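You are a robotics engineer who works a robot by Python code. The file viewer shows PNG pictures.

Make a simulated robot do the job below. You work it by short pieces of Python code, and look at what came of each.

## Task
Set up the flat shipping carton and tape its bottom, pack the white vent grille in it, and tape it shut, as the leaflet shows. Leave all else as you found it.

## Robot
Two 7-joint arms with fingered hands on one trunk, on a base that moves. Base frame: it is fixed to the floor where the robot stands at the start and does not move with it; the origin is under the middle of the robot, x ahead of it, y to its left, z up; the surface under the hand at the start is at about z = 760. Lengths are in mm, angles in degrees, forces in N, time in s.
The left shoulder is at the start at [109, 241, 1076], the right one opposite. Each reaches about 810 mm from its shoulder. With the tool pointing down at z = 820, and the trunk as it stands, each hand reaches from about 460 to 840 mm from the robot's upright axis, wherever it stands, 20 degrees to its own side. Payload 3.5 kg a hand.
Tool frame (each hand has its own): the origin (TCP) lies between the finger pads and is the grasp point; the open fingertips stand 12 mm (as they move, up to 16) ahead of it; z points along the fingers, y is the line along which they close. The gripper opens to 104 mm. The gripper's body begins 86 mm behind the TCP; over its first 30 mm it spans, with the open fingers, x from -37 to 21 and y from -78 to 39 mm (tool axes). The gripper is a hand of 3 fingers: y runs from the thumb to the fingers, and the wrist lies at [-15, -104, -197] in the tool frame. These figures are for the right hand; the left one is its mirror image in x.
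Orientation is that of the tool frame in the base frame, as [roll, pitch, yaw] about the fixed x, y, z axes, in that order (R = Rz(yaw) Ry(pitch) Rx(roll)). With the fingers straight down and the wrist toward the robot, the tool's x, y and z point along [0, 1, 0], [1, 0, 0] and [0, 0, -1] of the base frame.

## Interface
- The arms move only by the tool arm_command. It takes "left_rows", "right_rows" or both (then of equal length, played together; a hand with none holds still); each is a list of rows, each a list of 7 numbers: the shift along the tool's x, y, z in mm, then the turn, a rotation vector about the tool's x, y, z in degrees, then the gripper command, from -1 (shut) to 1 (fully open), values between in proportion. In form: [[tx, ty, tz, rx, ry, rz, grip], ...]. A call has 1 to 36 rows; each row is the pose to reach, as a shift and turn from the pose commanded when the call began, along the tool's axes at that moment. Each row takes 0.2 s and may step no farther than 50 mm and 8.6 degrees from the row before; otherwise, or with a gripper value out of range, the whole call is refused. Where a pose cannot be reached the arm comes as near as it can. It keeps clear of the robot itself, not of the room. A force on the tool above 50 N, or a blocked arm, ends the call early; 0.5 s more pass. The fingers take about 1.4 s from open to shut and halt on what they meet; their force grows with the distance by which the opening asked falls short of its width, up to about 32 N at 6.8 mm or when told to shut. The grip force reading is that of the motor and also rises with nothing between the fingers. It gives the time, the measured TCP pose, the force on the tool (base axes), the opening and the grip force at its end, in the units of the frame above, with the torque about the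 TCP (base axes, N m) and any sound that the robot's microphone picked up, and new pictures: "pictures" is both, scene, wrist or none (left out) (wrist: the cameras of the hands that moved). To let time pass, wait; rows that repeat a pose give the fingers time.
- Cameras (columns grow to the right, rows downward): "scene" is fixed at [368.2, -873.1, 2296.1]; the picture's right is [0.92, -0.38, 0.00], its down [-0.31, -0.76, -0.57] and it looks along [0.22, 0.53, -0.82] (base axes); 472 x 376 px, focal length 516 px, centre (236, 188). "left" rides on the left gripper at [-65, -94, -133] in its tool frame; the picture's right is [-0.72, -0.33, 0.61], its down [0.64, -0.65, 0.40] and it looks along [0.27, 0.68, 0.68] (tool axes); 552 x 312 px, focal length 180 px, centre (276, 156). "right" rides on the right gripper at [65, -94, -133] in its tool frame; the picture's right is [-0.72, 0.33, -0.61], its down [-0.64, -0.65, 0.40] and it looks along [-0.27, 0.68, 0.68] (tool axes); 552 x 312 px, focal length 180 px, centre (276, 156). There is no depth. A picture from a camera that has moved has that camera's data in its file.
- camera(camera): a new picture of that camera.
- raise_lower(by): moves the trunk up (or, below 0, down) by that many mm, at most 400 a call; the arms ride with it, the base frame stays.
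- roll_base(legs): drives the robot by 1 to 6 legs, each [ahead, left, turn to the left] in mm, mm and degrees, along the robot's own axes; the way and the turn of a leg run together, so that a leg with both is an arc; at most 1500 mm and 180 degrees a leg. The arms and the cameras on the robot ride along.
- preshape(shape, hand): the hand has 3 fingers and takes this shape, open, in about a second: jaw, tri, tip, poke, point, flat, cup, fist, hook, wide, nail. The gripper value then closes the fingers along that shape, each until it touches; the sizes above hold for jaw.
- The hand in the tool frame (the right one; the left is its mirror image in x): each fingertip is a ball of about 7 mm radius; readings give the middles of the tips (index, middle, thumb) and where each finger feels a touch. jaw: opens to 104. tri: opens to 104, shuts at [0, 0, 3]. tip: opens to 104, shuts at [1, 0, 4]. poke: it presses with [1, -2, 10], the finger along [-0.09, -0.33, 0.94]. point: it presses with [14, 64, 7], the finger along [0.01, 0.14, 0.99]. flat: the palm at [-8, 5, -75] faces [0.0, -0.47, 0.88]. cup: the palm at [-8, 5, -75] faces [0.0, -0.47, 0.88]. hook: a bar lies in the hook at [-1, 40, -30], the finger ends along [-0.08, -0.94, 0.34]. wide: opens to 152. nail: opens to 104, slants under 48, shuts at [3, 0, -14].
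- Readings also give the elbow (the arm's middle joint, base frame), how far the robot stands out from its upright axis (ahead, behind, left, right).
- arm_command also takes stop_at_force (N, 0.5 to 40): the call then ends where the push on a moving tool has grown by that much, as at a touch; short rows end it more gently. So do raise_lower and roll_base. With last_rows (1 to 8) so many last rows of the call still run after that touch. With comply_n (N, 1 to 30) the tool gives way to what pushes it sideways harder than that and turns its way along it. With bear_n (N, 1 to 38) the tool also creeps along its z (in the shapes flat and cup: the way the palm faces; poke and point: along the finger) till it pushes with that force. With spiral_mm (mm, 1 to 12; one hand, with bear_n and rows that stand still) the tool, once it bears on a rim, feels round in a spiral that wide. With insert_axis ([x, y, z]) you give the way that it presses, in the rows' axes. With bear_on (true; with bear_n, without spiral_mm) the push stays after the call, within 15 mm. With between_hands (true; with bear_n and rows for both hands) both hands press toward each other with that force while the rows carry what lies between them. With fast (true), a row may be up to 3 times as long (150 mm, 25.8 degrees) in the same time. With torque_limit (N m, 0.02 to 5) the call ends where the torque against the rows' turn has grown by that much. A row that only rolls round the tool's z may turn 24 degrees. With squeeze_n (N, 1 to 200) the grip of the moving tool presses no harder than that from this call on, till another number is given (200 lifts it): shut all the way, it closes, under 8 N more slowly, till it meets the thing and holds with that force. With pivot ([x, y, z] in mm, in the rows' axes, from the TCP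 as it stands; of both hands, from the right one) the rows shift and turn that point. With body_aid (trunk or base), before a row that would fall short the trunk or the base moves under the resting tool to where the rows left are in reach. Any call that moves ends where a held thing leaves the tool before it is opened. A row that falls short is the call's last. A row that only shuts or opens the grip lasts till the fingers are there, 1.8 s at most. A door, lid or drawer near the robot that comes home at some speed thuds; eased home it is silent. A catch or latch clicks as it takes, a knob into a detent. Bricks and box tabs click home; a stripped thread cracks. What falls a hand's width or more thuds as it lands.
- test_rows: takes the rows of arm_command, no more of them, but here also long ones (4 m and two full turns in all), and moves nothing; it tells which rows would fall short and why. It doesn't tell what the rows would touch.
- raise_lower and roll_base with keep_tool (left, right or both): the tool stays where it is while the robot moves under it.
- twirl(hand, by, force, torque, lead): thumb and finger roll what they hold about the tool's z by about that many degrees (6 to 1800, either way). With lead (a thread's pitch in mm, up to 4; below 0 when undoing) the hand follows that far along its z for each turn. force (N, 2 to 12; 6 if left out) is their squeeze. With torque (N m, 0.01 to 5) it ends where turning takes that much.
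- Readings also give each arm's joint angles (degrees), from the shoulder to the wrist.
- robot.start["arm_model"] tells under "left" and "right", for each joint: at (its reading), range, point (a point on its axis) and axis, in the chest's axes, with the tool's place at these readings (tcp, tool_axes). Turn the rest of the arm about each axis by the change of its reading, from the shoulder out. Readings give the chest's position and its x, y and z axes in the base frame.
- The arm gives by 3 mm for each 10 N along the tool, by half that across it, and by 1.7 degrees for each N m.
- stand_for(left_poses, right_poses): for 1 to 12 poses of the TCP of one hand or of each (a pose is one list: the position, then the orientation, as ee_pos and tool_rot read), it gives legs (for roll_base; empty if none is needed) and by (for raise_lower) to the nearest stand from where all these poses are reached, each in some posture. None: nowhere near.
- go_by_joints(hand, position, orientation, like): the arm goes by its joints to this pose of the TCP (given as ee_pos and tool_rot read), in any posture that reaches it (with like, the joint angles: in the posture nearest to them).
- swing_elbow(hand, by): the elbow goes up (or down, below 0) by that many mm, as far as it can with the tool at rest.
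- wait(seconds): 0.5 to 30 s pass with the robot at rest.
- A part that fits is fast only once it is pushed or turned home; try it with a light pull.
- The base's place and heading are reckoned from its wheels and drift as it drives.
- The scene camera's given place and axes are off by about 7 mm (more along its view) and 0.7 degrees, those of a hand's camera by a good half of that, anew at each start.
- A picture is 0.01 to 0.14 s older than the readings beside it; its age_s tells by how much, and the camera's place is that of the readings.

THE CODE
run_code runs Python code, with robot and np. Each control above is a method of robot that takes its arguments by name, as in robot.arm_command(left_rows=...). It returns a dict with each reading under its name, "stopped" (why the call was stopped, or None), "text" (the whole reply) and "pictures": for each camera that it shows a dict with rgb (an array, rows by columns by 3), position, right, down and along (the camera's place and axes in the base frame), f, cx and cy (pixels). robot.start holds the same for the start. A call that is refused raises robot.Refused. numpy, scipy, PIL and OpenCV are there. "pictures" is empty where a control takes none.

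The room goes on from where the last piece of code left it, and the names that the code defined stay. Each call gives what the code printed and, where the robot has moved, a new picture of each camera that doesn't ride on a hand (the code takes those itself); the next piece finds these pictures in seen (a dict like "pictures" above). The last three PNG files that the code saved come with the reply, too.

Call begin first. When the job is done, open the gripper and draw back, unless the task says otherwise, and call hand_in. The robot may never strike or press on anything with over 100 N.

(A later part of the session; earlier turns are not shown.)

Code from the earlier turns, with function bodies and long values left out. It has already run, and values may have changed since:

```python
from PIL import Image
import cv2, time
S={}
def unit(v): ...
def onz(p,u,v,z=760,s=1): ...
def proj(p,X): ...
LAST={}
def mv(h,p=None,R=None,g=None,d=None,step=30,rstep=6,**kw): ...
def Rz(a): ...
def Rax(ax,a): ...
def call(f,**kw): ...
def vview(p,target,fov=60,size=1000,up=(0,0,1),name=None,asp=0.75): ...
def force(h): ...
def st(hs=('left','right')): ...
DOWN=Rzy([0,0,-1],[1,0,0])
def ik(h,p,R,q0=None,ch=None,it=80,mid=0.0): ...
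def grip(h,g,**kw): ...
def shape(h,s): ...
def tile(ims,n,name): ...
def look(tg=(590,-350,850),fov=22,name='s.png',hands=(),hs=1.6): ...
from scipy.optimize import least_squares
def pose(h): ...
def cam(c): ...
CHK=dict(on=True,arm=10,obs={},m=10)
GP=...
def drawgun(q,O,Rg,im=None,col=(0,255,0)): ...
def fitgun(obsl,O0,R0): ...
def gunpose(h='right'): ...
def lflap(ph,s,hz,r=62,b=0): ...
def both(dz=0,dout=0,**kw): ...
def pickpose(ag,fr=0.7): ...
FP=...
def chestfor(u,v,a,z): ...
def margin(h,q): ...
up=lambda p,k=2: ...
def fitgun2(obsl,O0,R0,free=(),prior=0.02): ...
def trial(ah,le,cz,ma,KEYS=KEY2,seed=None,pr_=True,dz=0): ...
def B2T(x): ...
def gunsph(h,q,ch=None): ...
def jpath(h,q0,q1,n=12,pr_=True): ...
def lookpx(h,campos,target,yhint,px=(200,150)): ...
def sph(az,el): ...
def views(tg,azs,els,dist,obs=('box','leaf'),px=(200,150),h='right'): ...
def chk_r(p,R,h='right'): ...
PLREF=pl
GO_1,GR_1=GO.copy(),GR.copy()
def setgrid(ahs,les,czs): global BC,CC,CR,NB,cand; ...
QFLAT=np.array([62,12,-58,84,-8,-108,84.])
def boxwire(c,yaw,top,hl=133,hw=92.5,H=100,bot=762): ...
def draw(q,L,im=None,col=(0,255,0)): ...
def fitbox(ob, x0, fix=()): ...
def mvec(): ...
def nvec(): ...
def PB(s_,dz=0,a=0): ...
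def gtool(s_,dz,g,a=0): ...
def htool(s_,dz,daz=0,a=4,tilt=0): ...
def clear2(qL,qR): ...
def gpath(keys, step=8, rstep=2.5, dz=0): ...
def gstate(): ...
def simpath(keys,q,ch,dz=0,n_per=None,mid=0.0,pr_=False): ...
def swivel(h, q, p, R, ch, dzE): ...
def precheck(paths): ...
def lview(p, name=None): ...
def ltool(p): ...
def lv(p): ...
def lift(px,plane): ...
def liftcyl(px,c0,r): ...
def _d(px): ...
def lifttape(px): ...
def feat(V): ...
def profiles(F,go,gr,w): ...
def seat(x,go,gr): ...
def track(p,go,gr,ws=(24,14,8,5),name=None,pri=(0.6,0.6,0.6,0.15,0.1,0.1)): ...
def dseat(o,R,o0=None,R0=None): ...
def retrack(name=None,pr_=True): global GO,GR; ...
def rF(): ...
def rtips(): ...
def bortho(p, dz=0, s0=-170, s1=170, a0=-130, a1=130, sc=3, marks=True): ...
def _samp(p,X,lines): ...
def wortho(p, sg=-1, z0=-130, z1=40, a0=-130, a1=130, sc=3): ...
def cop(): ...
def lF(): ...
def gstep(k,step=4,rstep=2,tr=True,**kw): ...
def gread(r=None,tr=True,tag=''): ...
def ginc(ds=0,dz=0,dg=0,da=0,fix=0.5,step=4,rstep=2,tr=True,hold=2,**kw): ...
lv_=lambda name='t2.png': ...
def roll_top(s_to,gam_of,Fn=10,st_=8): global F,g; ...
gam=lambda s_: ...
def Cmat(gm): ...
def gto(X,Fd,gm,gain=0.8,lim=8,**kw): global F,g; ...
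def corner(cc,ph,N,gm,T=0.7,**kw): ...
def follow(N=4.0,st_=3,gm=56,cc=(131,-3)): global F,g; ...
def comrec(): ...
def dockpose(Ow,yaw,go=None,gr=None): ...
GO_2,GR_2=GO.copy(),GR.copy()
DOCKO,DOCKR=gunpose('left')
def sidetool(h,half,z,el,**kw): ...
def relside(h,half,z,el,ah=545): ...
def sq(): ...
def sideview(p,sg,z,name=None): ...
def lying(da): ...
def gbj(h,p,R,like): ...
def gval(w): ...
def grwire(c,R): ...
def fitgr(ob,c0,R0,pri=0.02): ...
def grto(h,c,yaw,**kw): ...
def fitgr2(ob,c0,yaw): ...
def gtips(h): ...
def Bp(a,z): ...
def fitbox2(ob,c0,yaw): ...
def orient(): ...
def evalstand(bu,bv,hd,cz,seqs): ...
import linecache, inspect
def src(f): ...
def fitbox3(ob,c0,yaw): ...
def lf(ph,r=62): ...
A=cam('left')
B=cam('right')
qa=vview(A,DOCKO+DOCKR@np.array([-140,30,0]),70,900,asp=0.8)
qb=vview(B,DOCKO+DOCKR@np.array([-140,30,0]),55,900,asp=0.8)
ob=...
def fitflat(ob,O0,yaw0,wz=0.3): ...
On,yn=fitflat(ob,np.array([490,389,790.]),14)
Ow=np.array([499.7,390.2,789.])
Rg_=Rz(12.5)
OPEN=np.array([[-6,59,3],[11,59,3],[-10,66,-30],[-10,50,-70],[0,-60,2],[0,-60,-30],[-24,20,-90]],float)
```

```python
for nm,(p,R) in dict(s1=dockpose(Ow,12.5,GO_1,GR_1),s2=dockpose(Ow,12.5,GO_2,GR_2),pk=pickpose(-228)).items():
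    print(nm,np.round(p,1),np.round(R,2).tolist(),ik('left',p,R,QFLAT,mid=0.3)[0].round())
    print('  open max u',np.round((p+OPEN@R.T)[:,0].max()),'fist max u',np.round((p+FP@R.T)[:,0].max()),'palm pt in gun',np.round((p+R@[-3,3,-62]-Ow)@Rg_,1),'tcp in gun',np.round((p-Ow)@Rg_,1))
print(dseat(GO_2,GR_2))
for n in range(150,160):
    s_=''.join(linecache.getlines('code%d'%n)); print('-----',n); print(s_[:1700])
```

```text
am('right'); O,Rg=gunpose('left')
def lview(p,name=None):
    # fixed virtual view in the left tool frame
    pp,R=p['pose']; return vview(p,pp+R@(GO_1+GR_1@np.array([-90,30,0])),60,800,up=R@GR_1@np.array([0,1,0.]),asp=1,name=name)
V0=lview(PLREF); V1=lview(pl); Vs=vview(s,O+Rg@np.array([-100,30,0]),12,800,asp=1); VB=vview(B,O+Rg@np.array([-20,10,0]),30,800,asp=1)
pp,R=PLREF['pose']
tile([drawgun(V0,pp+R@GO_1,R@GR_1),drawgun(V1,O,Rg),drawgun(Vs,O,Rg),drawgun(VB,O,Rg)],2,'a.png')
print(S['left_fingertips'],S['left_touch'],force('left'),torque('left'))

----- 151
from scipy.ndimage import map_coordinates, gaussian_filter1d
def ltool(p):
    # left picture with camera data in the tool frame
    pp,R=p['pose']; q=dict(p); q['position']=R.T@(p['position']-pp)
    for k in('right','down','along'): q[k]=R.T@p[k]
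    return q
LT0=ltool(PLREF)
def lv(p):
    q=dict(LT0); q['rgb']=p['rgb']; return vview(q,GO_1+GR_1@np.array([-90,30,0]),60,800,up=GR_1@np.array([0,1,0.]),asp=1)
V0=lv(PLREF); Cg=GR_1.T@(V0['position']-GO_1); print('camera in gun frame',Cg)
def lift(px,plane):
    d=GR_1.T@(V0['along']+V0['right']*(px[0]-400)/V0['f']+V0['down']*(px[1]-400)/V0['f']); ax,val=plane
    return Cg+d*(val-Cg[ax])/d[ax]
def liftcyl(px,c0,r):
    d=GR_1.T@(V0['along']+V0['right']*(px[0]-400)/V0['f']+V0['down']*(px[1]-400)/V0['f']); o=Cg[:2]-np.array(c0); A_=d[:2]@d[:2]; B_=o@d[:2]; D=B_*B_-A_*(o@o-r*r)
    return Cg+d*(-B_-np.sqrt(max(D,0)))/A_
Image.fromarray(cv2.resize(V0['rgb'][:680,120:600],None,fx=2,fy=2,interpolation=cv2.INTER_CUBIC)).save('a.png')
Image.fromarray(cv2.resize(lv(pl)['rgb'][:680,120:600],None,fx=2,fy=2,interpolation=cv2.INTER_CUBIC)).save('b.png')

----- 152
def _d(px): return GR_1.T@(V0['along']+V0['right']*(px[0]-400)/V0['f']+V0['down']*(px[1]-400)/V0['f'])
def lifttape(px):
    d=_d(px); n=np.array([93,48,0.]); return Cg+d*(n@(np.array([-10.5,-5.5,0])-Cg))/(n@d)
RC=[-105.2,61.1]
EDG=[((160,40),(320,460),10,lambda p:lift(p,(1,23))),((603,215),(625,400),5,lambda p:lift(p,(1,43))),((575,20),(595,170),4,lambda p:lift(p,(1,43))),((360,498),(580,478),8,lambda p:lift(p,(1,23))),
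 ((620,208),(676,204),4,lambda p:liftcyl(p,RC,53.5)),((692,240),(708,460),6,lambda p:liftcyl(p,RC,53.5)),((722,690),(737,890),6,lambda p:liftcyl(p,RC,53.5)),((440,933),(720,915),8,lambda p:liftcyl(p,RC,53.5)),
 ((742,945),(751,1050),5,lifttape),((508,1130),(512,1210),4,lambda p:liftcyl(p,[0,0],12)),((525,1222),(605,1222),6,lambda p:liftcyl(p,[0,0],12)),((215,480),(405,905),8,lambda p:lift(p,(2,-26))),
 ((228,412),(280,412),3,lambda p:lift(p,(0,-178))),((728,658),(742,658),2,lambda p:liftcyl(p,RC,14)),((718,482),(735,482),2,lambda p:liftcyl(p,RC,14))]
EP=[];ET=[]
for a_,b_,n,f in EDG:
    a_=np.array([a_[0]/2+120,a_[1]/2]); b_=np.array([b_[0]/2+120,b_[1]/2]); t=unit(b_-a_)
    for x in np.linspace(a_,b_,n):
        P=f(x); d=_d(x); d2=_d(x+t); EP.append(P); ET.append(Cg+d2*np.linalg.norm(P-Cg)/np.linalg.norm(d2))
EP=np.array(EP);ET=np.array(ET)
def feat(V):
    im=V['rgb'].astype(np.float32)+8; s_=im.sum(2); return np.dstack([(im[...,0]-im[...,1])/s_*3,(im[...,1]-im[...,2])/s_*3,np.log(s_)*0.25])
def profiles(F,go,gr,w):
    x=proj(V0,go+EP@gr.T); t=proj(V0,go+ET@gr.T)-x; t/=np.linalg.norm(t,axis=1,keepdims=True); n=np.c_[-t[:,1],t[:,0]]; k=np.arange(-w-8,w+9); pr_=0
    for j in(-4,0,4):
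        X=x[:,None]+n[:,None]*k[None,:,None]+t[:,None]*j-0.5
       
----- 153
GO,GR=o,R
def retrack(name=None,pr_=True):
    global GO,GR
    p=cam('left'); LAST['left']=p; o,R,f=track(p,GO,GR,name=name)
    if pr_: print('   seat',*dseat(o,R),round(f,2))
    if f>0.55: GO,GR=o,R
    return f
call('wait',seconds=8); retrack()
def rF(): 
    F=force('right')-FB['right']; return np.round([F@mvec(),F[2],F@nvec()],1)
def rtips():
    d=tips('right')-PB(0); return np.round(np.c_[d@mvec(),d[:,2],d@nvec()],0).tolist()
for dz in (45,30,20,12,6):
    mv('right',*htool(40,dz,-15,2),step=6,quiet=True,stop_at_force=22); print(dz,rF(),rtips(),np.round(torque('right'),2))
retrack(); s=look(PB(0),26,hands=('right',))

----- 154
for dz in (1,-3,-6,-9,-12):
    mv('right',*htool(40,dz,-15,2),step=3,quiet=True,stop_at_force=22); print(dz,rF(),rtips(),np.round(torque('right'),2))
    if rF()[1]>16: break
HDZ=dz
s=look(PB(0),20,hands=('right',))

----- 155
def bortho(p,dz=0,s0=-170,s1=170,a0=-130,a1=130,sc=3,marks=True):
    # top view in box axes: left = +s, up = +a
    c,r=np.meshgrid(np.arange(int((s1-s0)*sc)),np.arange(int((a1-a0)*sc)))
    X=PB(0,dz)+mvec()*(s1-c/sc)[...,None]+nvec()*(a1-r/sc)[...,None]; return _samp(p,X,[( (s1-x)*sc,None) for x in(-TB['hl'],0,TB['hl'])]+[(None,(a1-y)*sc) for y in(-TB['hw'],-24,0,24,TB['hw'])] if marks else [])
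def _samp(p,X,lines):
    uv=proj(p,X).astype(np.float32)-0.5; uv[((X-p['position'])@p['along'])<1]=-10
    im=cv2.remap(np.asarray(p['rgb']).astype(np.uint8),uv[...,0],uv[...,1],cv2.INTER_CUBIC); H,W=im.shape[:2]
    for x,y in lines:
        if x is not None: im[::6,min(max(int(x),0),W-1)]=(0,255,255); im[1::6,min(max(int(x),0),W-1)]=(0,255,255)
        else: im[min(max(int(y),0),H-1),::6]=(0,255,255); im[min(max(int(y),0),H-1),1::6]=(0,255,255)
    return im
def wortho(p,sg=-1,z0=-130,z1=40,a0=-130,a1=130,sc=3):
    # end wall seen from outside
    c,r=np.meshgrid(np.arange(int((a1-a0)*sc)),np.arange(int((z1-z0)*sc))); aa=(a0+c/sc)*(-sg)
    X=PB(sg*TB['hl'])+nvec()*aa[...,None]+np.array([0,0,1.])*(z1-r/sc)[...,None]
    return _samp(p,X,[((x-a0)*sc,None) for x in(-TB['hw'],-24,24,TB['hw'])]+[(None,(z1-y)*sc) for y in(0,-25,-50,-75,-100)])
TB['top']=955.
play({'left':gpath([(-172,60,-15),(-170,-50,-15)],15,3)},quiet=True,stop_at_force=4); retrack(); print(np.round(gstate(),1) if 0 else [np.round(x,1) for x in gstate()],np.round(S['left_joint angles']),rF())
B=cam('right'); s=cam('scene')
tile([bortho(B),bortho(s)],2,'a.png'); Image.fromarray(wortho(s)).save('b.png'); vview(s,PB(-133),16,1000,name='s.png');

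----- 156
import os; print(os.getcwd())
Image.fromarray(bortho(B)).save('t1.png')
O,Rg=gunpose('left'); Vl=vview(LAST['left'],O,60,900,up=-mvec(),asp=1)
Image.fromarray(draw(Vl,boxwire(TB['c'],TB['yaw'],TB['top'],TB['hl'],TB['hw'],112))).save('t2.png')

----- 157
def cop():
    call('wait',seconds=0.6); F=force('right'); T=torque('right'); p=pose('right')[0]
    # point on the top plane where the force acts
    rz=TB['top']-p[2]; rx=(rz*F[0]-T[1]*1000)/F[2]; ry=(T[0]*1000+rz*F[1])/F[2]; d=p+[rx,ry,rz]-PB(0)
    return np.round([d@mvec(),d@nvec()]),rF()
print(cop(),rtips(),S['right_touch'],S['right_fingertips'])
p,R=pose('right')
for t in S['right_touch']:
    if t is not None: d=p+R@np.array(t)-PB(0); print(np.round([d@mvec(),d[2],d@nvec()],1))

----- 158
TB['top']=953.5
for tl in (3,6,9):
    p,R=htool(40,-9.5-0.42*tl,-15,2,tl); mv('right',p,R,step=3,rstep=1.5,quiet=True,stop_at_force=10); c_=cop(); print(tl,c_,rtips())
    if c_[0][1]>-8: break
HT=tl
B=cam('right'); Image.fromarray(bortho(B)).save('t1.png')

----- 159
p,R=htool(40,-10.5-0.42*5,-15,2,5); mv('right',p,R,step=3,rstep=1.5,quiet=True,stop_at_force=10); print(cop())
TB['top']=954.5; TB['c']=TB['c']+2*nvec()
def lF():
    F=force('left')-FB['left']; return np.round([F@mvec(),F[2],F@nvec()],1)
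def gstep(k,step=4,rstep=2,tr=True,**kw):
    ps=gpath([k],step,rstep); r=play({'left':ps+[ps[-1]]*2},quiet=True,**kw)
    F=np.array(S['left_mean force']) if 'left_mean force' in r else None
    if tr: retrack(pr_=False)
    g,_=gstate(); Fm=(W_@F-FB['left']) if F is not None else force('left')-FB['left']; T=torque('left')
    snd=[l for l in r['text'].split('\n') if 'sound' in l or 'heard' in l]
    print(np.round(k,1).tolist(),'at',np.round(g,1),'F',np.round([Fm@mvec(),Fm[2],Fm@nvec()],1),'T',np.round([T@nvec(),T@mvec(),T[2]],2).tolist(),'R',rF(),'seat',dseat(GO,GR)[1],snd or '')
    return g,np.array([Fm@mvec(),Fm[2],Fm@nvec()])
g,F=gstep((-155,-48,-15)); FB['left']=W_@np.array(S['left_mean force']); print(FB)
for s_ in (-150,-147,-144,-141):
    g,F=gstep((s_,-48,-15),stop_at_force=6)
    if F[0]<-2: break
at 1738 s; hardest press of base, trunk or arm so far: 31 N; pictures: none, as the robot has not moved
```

```python
for nm,(p,R) in dict(s1=dockpose(Ow,12.5,GO_1,GR_1),s2=dockpose(Ow,12.5,GO_2,GR_2),pk=pickpose(-228)).items():
    print(nm,np.round(p,1),np.round(R,2).tolist(),ik('left',p,R,QFLAT,mid=0.3)[0].round())
    print('  open max u',np.round((p+OPEN@R.T)[:,0].max()),'fist max u',np.round((p+FP@R.T)[:,0].max()),'palm pt in gun',np.round((p+R@[-3,3,-62]-Ow)@Rg_,1),'tcp in gun',np.round((p-Ow)@Rg_,1))
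print(dseat(GO_2,GR_2))
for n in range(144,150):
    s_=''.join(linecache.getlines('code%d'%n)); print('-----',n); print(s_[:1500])
```

```text
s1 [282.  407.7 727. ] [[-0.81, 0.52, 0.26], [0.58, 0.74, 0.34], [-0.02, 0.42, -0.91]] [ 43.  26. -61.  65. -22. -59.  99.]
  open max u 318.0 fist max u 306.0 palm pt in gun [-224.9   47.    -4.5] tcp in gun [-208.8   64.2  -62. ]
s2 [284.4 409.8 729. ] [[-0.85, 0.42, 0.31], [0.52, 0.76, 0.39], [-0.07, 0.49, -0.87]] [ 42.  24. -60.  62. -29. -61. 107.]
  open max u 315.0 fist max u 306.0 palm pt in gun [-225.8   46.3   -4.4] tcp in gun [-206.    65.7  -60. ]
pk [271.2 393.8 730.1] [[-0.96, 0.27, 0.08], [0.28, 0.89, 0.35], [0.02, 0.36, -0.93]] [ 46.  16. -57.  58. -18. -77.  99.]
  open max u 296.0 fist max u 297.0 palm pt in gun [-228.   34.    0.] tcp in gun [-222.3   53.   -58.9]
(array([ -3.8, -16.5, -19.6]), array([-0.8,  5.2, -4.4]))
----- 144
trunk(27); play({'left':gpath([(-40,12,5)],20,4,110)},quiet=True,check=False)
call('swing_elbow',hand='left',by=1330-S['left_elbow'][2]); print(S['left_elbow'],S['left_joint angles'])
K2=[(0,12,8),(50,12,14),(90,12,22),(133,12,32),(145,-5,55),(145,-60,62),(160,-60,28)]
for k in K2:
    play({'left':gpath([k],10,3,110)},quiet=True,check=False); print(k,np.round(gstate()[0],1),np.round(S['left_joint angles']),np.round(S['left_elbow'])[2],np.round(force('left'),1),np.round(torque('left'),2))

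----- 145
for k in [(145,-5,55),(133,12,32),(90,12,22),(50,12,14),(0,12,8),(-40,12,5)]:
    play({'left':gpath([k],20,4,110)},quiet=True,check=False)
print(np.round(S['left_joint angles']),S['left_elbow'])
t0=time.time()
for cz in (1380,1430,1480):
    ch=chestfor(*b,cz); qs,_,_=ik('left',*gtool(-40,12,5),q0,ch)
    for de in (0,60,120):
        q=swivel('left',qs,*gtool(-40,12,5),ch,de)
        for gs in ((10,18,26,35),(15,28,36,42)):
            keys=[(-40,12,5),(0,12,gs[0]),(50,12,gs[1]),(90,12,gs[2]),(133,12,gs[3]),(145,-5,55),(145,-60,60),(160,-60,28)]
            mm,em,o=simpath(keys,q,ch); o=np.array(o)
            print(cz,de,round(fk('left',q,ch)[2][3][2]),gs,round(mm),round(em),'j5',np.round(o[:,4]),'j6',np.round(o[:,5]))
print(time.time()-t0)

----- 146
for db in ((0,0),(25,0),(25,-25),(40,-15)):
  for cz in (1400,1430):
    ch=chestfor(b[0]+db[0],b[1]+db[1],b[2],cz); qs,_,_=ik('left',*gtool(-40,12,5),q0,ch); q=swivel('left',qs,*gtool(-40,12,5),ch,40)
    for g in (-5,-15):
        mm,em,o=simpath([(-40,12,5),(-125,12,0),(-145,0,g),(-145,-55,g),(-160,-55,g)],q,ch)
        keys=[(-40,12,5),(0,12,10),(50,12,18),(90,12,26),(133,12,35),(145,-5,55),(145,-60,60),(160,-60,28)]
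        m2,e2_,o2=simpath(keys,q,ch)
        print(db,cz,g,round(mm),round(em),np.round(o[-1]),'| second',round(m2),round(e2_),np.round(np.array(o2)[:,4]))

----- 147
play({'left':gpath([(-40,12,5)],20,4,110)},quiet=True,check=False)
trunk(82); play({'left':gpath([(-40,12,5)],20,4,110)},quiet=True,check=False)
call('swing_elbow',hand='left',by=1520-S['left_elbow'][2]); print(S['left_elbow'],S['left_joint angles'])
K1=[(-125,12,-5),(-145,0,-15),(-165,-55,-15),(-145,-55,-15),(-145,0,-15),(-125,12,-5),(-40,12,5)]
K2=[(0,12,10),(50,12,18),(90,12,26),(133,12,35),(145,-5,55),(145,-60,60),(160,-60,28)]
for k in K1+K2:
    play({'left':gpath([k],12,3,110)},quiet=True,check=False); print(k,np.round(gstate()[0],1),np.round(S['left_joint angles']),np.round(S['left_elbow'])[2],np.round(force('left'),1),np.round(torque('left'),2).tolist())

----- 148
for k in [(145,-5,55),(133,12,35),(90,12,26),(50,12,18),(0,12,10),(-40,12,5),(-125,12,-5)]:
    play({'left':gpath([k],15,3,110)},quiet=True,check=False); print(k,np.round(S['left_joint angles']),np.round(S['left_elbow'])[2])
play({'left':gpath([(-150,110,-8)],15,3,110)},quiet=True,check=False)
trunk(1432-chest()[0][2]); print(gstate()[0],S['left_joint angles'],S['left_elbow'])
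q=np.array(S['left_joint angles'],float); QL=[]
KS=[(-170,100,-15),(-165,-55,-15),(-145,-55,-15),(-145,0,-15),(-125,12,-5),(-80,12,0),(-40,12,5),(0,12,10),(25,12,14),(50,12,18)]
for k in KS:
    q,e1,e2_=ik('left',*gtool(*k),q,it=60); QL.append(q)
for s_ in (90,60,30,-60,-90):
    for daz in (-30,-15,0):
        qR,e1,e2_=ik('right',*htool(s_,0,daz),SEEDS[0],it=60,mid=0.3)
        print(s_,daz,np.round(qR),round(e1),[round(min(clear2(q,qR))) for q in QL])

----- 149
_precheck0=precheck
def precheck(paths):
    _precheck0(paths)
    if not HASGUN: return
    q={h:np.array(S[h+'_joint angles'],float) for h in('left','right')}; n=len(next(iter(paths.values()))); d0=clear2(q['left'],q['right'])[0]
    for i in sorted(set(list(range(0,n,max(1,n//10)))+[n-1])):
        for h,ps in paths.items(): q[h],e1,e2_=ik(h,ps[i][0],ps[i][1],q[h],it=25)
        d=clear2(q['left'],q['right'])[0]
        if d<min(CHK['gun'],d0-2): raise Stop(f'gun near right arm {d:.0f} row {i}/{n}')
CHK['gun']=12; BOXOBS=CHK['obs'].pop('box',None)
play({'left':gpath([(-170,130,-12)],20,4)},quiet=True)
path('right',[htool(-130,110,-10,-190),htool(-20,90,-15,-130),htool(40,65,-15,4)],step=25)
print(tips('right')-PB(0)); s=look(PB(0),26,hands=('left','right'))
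at 1738 s; hardest press of base, trunk or arm so far: 31 N; pictures: none, as the robot has not moved
```

```python
CHK['obs'].pop('gun',None)
pg,Rg1=dockpose(Ow,12.5,GO_1,GR_1); pg=pg+Rg_@np.array([-2,-4,1.])
dw=Rz(12.5)@unit(np.array([-0.3,-0.40,0.86]))
mv('left',pg+dw*120,Rg1,step=15,rstep=4,quiet=True)
mv('left',pg+dw*60,Rg1,step=8,quiet=True,stop_at_force=3)
A=cam('left');B=cam('right')
qa=vview(A,Ow+Rg_@np.array([-170,30,0]),90,900,asp=0.8); qb=vview(B,Ow+Rg_@np.array([-170,30,0]),50,900,asp=0.8)
tile([drawgun(qa,Ow,Rg_),drawgun(qb,Ow,Rg_)],2,'t1.png')
```

```text
at 1743 s; hardest press of base, trunk or arm so far: 31 N; pictures: scene, t1.png
```

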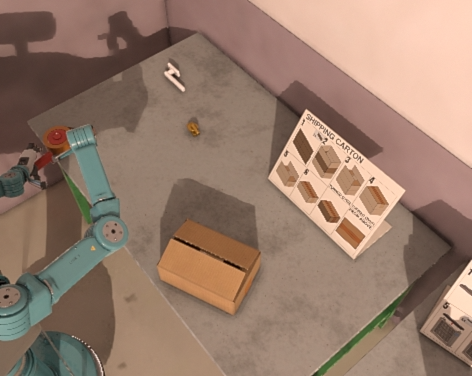

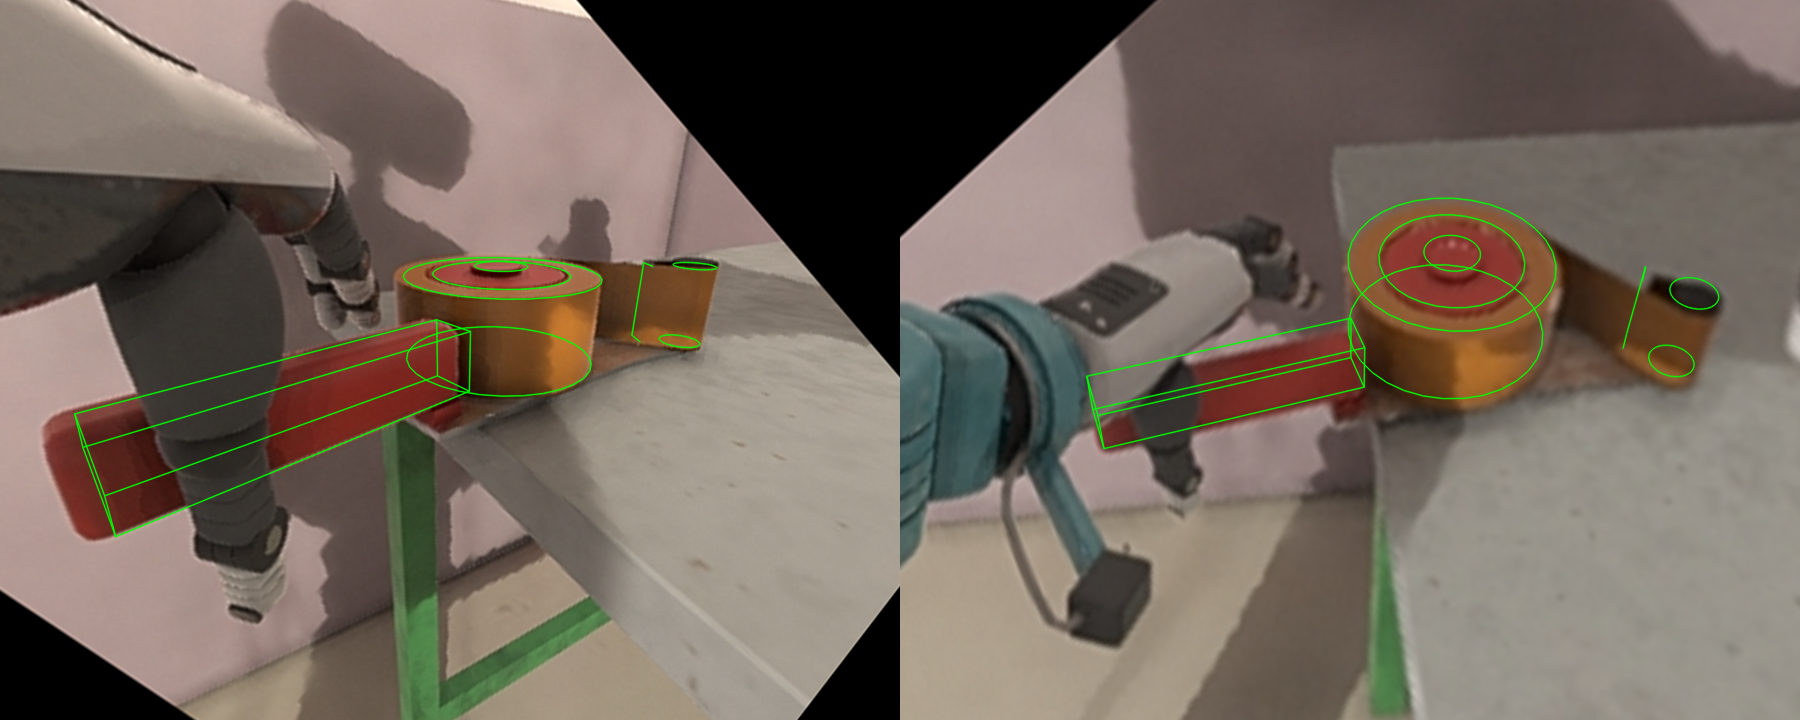

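```python
Ow=Ow-Rg_@np.array([4,0,0.]); pg=pg-Rg_@np.array([4,0,0.])
F0=force('left')
for L_ in (35,18,10,5,0):
    mv('left',pg+dw*L_,Rg1,step=4,quiet=True,stop_at_force=2.5); print(L_,np.round(force('left'),1),LAST['r']['stopped'],S.get('left_touch'))
    if LAST['r']['stopped']: break
A=cam('left');B=cam('right')
p,R=pose('left'); go_=R.T@(Ow-p); gr_=R.T@Rg_; o,Rr_,f=track(A,go_,gr_,name='t2.png'); print(dseat(go_,gr_),dseat(o,Rr_),f, 'gun now',p+R@o)
qa=vview(A,Ow+Rg_@np.array([-170,30,0]),100,900,asp=0.8); qb=vview(B,Ow+Rg_@np.array([-170,30,0]),50,900,asp=0.8)
tile([drawgun(qa,Ow,Rg_),drawgun(qb,Ow,Rg_)],2,'t1.png')
```

```text
35 [-0.2  0.4  0.4] None [None, [15.4, 112.2, -17.7], None]
18 [-0.5 -0.1 -1.3] None [None, None, [4.2, -35.1, -48.7]]
10 [-0.5 -0.7  0.6] None [None, None, [3.9, -35.0, -57.0]]
   >> stopped in row 2 (left hand): the force on the tool changed by as much as was asked; the commanded pose now lies on the row's line, as far along as the tool got
5 [-0.8  0.2  2.2] stopped in row 2 (left hand): the force on the tool changed by as much as was asked; the commanded pose now lies on the row's line, as far along as the tool got [None, None, [3.9, -35.0, -57.0]]
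(array([ 3.7,  5.9, -7. ]), array([ 0. ,  0.1, -0.2])) (array([-5.6, -6.7, -6. ]), array([-0.5,  0.7, -3.2])) 0.8271604938271605 gun now [489.5 375.  790. ]
at 1748 s; hardest press of base, trunk or arm so far: 31 N; pictures: scene, t2.png, t1.png
```

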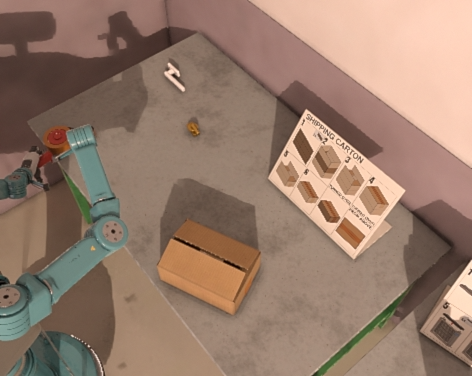

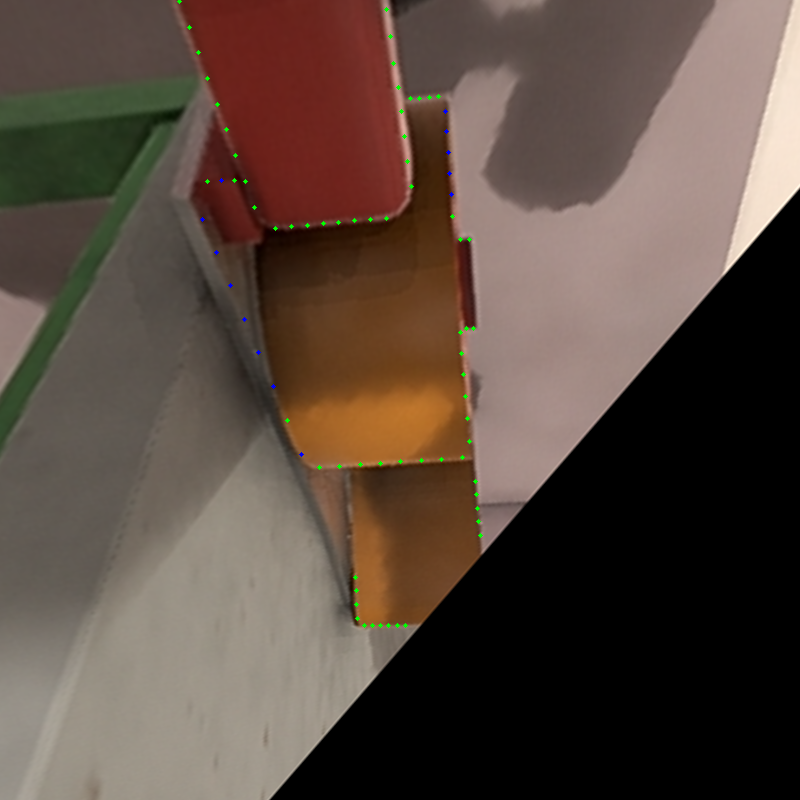

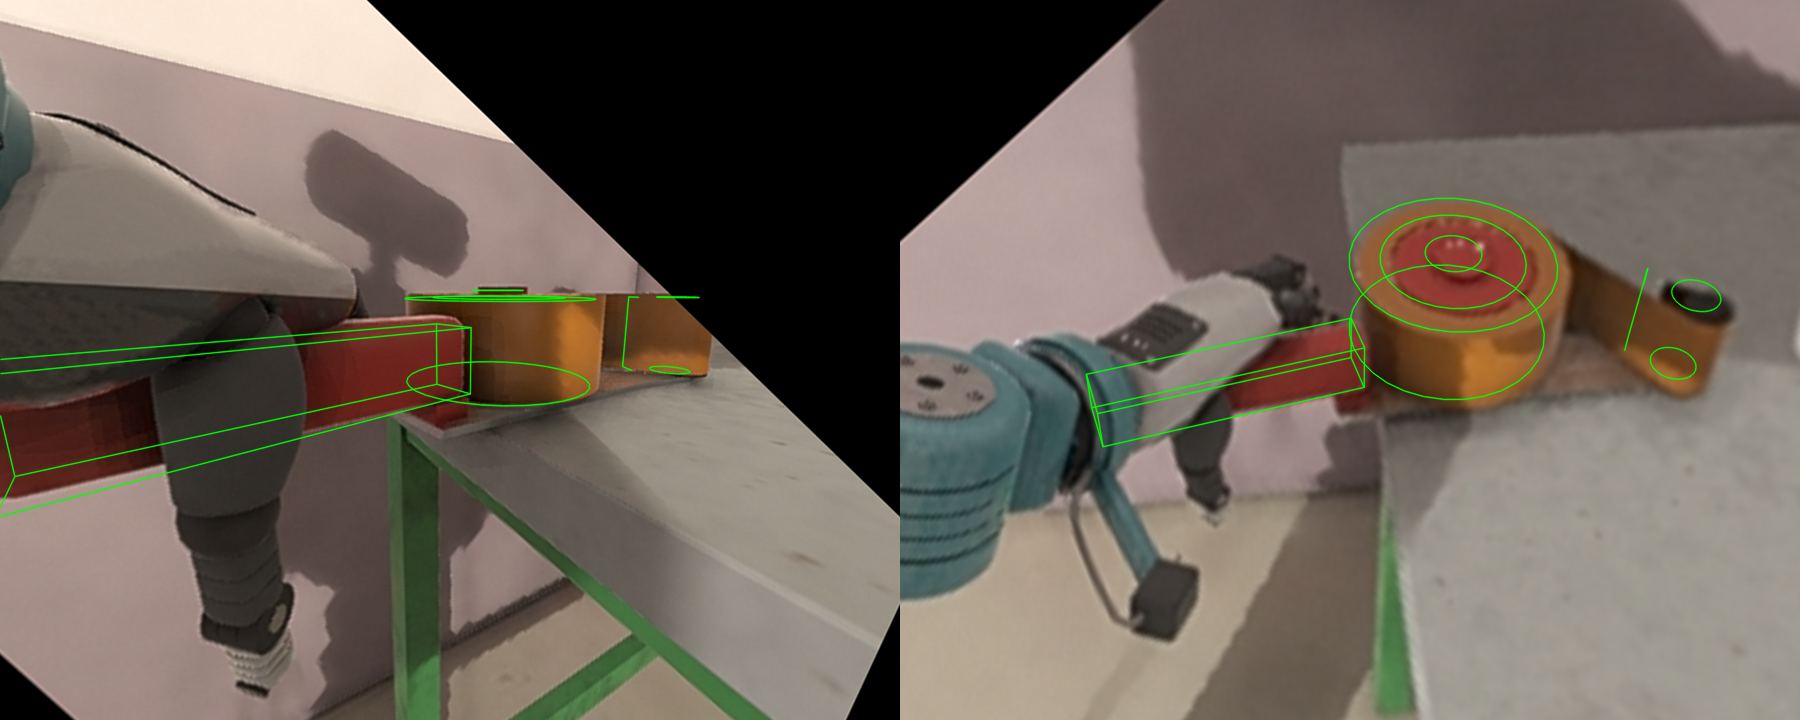

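```python
GO,GR=o,Rr_
mv('left',d=[0,0,0.7],quiet=True)
grip('left',-0.3); print(force('left'),S['left_fingertips']); grip('left',-0.7); print(force('left'),S['left_fingertips']); grip('left',-1); print(force('left'),S['left_fingertips'],S.get('left_touch'))
retrack()
shape('left','fist'); print(S['text'][:400]); call('wait',seconds=1.5); st('left'); print(S['left_fingertips'],S.get('left_touch'))
retrack('t2.png'); print(gunpose('left'))
B=cam('right'); vview(B,Ow+Rg_@np.array([-170,30,0]),50,900,asp=0.8,name='t1.png');
```

```text
[-0.4  0.4  1.2] [[-5.9, 43.7, 4.2], [10.6, 32.8, 4.9], [-0.8, -38.2, 3.0]]
[1.4 1.1 1.7] [[-6.3, 11.4, 1.2], [11.9, 5.8, -1.4], [-3.2, 3.6, -4.5]]
[1.1 1.  1.7] [[-4.4, 11.1, 2.6], [9.8, 1.2, -1.1], [-2.5, 4.9, -3.6]] [[-12.0, 24.8, -68.6], None, [1.7, -20.4, -50.8]]
   seat [ -5.7 -17.7  -7.9] [-1.1  1.3 -6.2] 0.52
Traceback (most recent call last):
  File "code246", line 5, in <module>
    shape('left','fist'); print(S['text'][:400]); call('wait',seconds=1.5); st('left'); print(S['left_fingertips'],S.get('left_touch'))
                                ~^^^^^^^^
KeyError: 'text'
at 1755 s; hardest press of base, trunk or arm so far: 31 N; pictures: scene
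```

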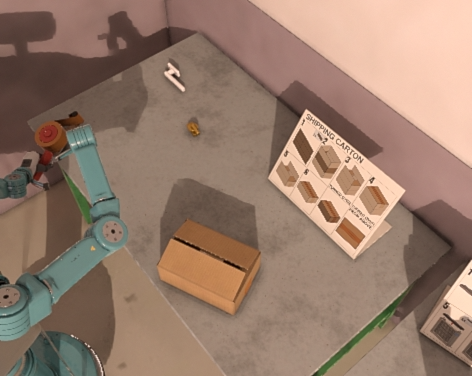

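```python
print(LAST['r']['text'][:900])
call('wait',seconds=1.0); st('left'); print(S['left_fingertips'],S.get('left_touch'))
A=cam('left');B=cam('right'); Image.fromarray(lv(A)['rgb']).save('t2.png')
qa=vview(A,Ow+Rg_@np.array([-170,30,0]),100,900,asp=0.8); qb=vview(B,Ow+Rg_@np.array([-170,30,0]),50,900,asp=0.8)
tile([qa['rgb'],qb['rgb']],2,'t1.png'); s=look(Ow+Rg_@np.array([-150,30,0]),14)
```

```text
time_s: 1754.7
left_ee_pos: [176.0, 452.2, 734.8]
left_tool_rot: [154.8, 1.4, 158.4]
left_force: [-0.2, 1.3, 4.1]
left_wrist_torque: [-0.32, -0.24, 0.11]
left_gripper_width: 0.1
left_grip_force: 0.1
left_shape: fist
left_fingertips: [[-4.2, -5.4, -38.1], [10.3, -8.0, -51.7], [-41.0, 11.5, -19.6]]
left_touch: [[-5.7, -14.0, -38.3], -, [-17.3, -23.0, -68.1]]
left_joint angles: [41.1, 27.4, -59.1, 69.8, -22.7, -61.2, 97.1]
left_elbow: [-164.6, 266.2, 974.0]
right_ee_pos: [343.4, 203.4, 1000.6]
right_tool_rot: [179.9, 0.2, 173.2]
right_force: [-1.1, -0.5, -0.1]
right_wrist_torque: [0.02, 0.02, 0.01]
right_gripper_width: 100.6
right_grip_force: 0.1
right_shape: jaw
right_fingertips: [[6.0, 58.7, 3.4], [-11.1, 59.1, 3.4], [-0.5, -59.1, 1.6]]
right_joint angles: [76.4, 10.7, -53.9, 74.4, 56.0, -75.5, 4.3]
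right_elbow: [310.9, -164.6, 1105.1]
trunk travel left (down, up): [-294.0, 460.0]
robot x
  left p [276.3 402.8 734.9] z [0.26, 0.34, -0.9] y [0.52, 0.74, 0.43] F [-0.3  1.2  1.7] T [0.15, -0.07, 0.09] w 0.1 gf 0.0 j [ 41  27 -59  70 -23 -61  97]
[[-2.6, -5.6, -37.7], [9.7, -6.8, -56.6], [-40.9, 9.1, -21.0]] [[-4.0, -13.7, -38.9], None, [-13.2, -25.9, -68.4]]
at 1756 s; hardest press of base, trunk or arm so far: 31 N; pictures: scene, t2.png, t1.png, s.png
```

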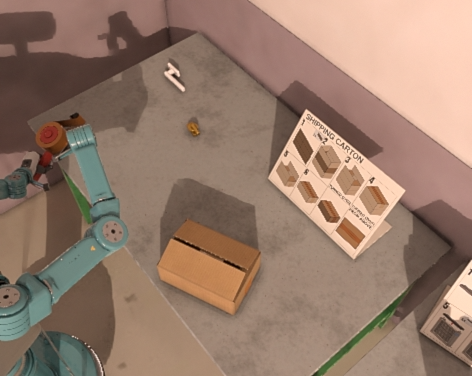

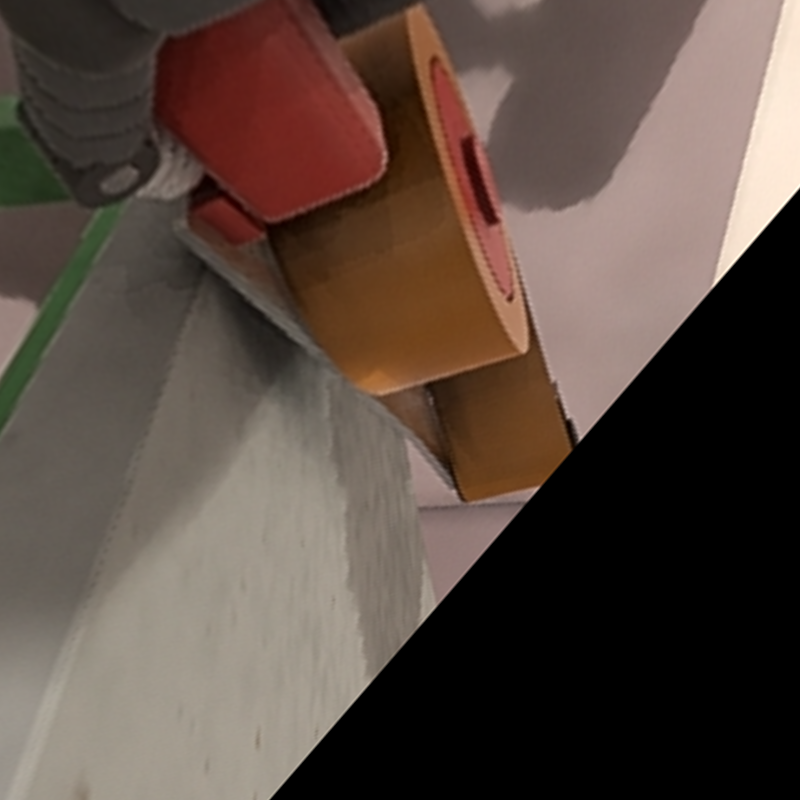

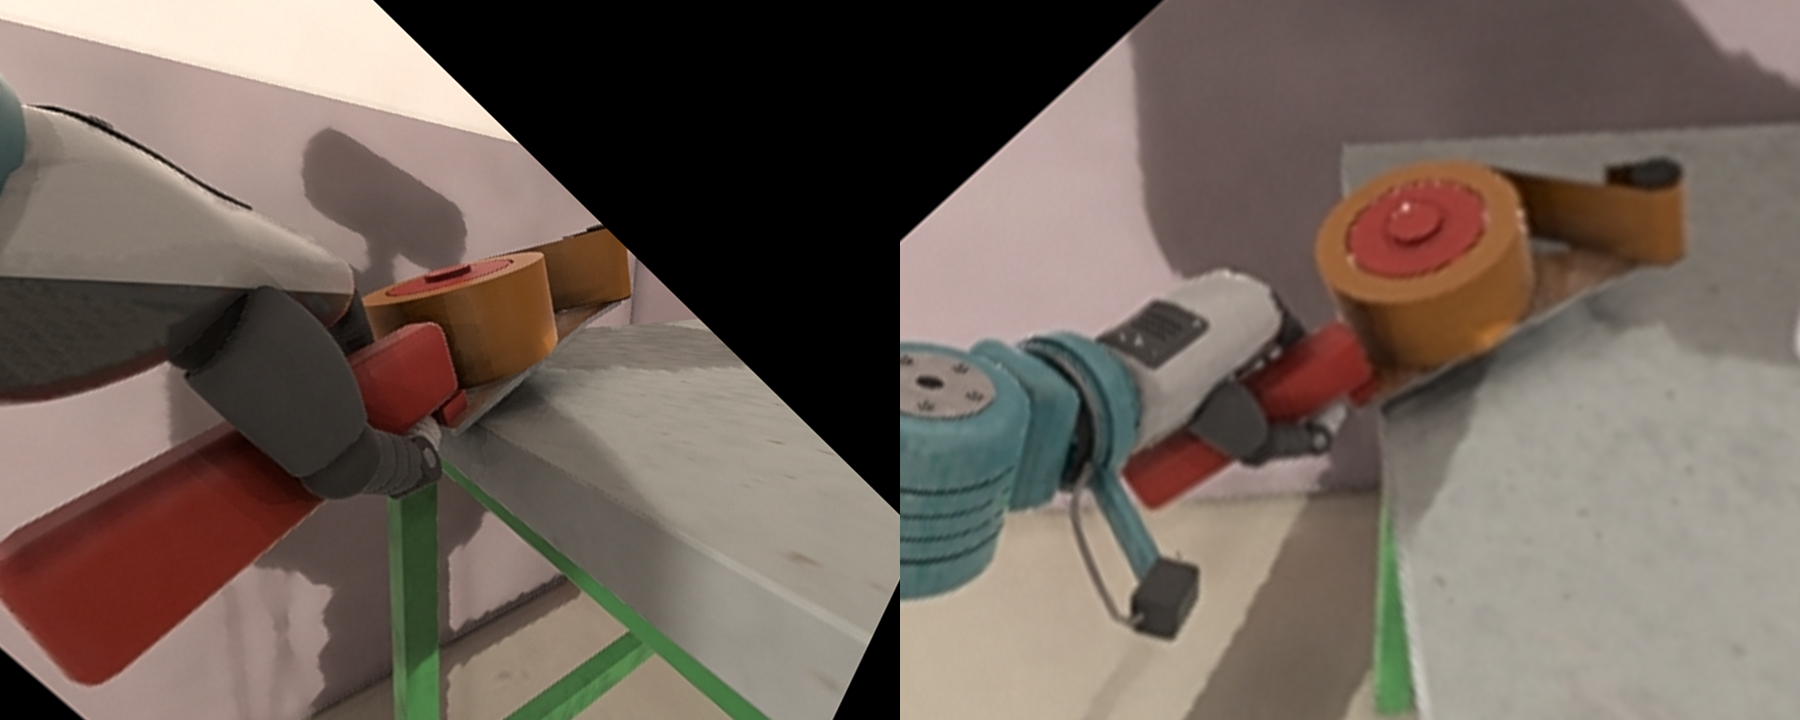

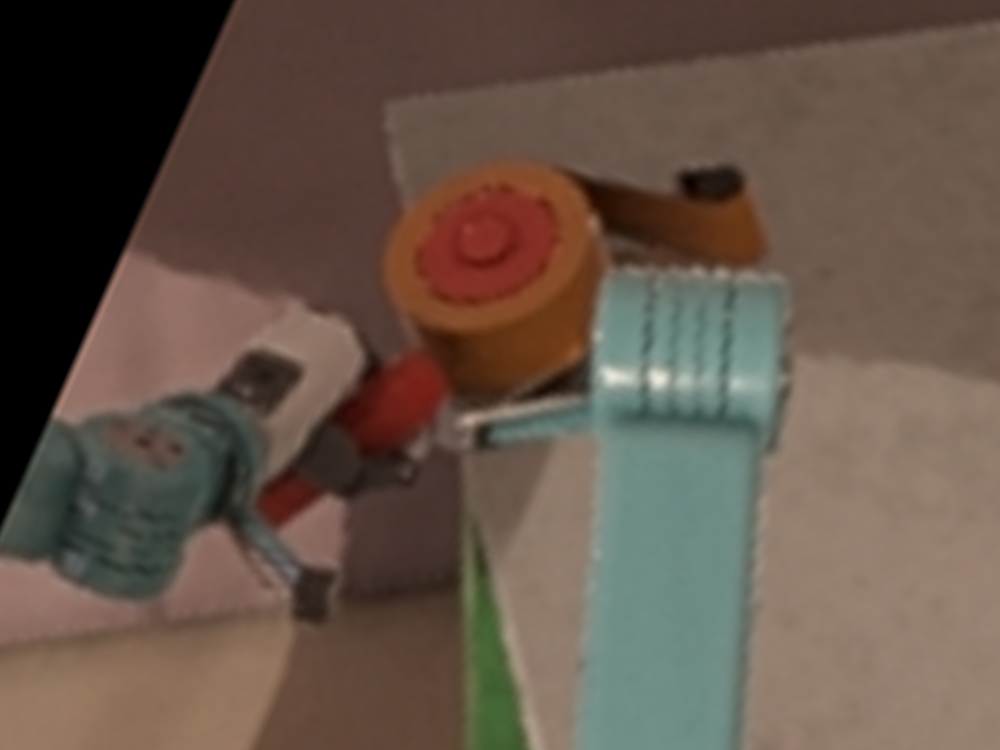

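```python
ob=[(qa,'knob',(447,270)),(qb,'knob',(513,219)),(qb,'roller',(756,171)),(qb,'rear',(239,490)),(qa,[-165,23,14],(440,327)),(qb,[-165,23,14],(455,335)),(qa,[-295.5,23,-14],(90,688)),(qa,[-295.5,23,14],(0,572))]
Oc,Rc=fitgun2(ob,Ow+[0,10,50],Rg_@Rax([0,-1,0],18))
print(Oc,np.round(Rc,2).tolist(),'CoM',Oc+Rc@[-108,56,0])
p,R=pose('left'); go_,gr_=R.T@(Oc-p),R.T@Rc; o,Rr_,f=track(A,go_,gr_,name='t2.png'); print(dseat(go_,gr_),dseat(o,Rr_),f)
tile([drawgun(qa,Oc,Rc),drawgun(qb,Oc,Rc)],2,'t1.png')
up=lambda p: cv2.resize(np.asarray(p['rgb']).astype(np.uint8),None,fx=1.7,fy=1.7,interpolation=cv2.INTER_CUBIC)
tile([up(PLREF),up(A)],2,'t3.png')
for nm,(go,gr) in dict(s1=(GO_1,GR_1),s2=(GO_2,GR_2),now=(go_,gr_)).items():
    print(nm,[np.round(go+gr@[a,34,0]).tolist() for a in(-180,-210,-240,-270)],np.round(gr[:,2],2))
```

```text
res [ 0.6  1.9 -2.7 -0.3 -3.   1.3 -7.6 -4.6  5.8 -3.1 -1.7 -0.5  0.5 -0.3 -0.2  0.5] x [-13.8  32.2  -6.2  -9.1   1.6  10.3]
[482.  431.5 832.8] [[0.88, -0.39, -0.27], [0.41, 0.91, 0.03], [0.23, -0.14, 0.96]] CoM [365.2 437.9 799.5]
(array([-1.2, 47.5, 34.7]), array([ -7.2, -14. ,  11.4])) (array([-5.4, 45.4, 34.3]), array([ -5.3, -14.1,  11.3])) 0.7160493827160493
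s1 [[-43.0, 27.0, -55.0], [-23.0, 7.0, -65.0], [-3.0, -13.0, -75.0], [17.0, -33.0, -84.0]] [-0.   0.4 -0.9]
s2 [[-45.0, 24.0, -52.0], [-23.0, 6.0, -64.0], [-2.0, -11.0, -75.0], [20.0, -28.0, -87.0]] [-0.1  0.5 -0.9]
now [[-37.0, 29.0, -42.0], [-23.0, 3.0, -47.0], [-8.0, -23.0, -52.0], [6.0, -49.0, -56.0]] [ 0.2  0.3 -0.9]
at 1756 s; hardest press of base, trunk or arm so far: 31 N; pictures: t2.png, t1.png, t3.png
```

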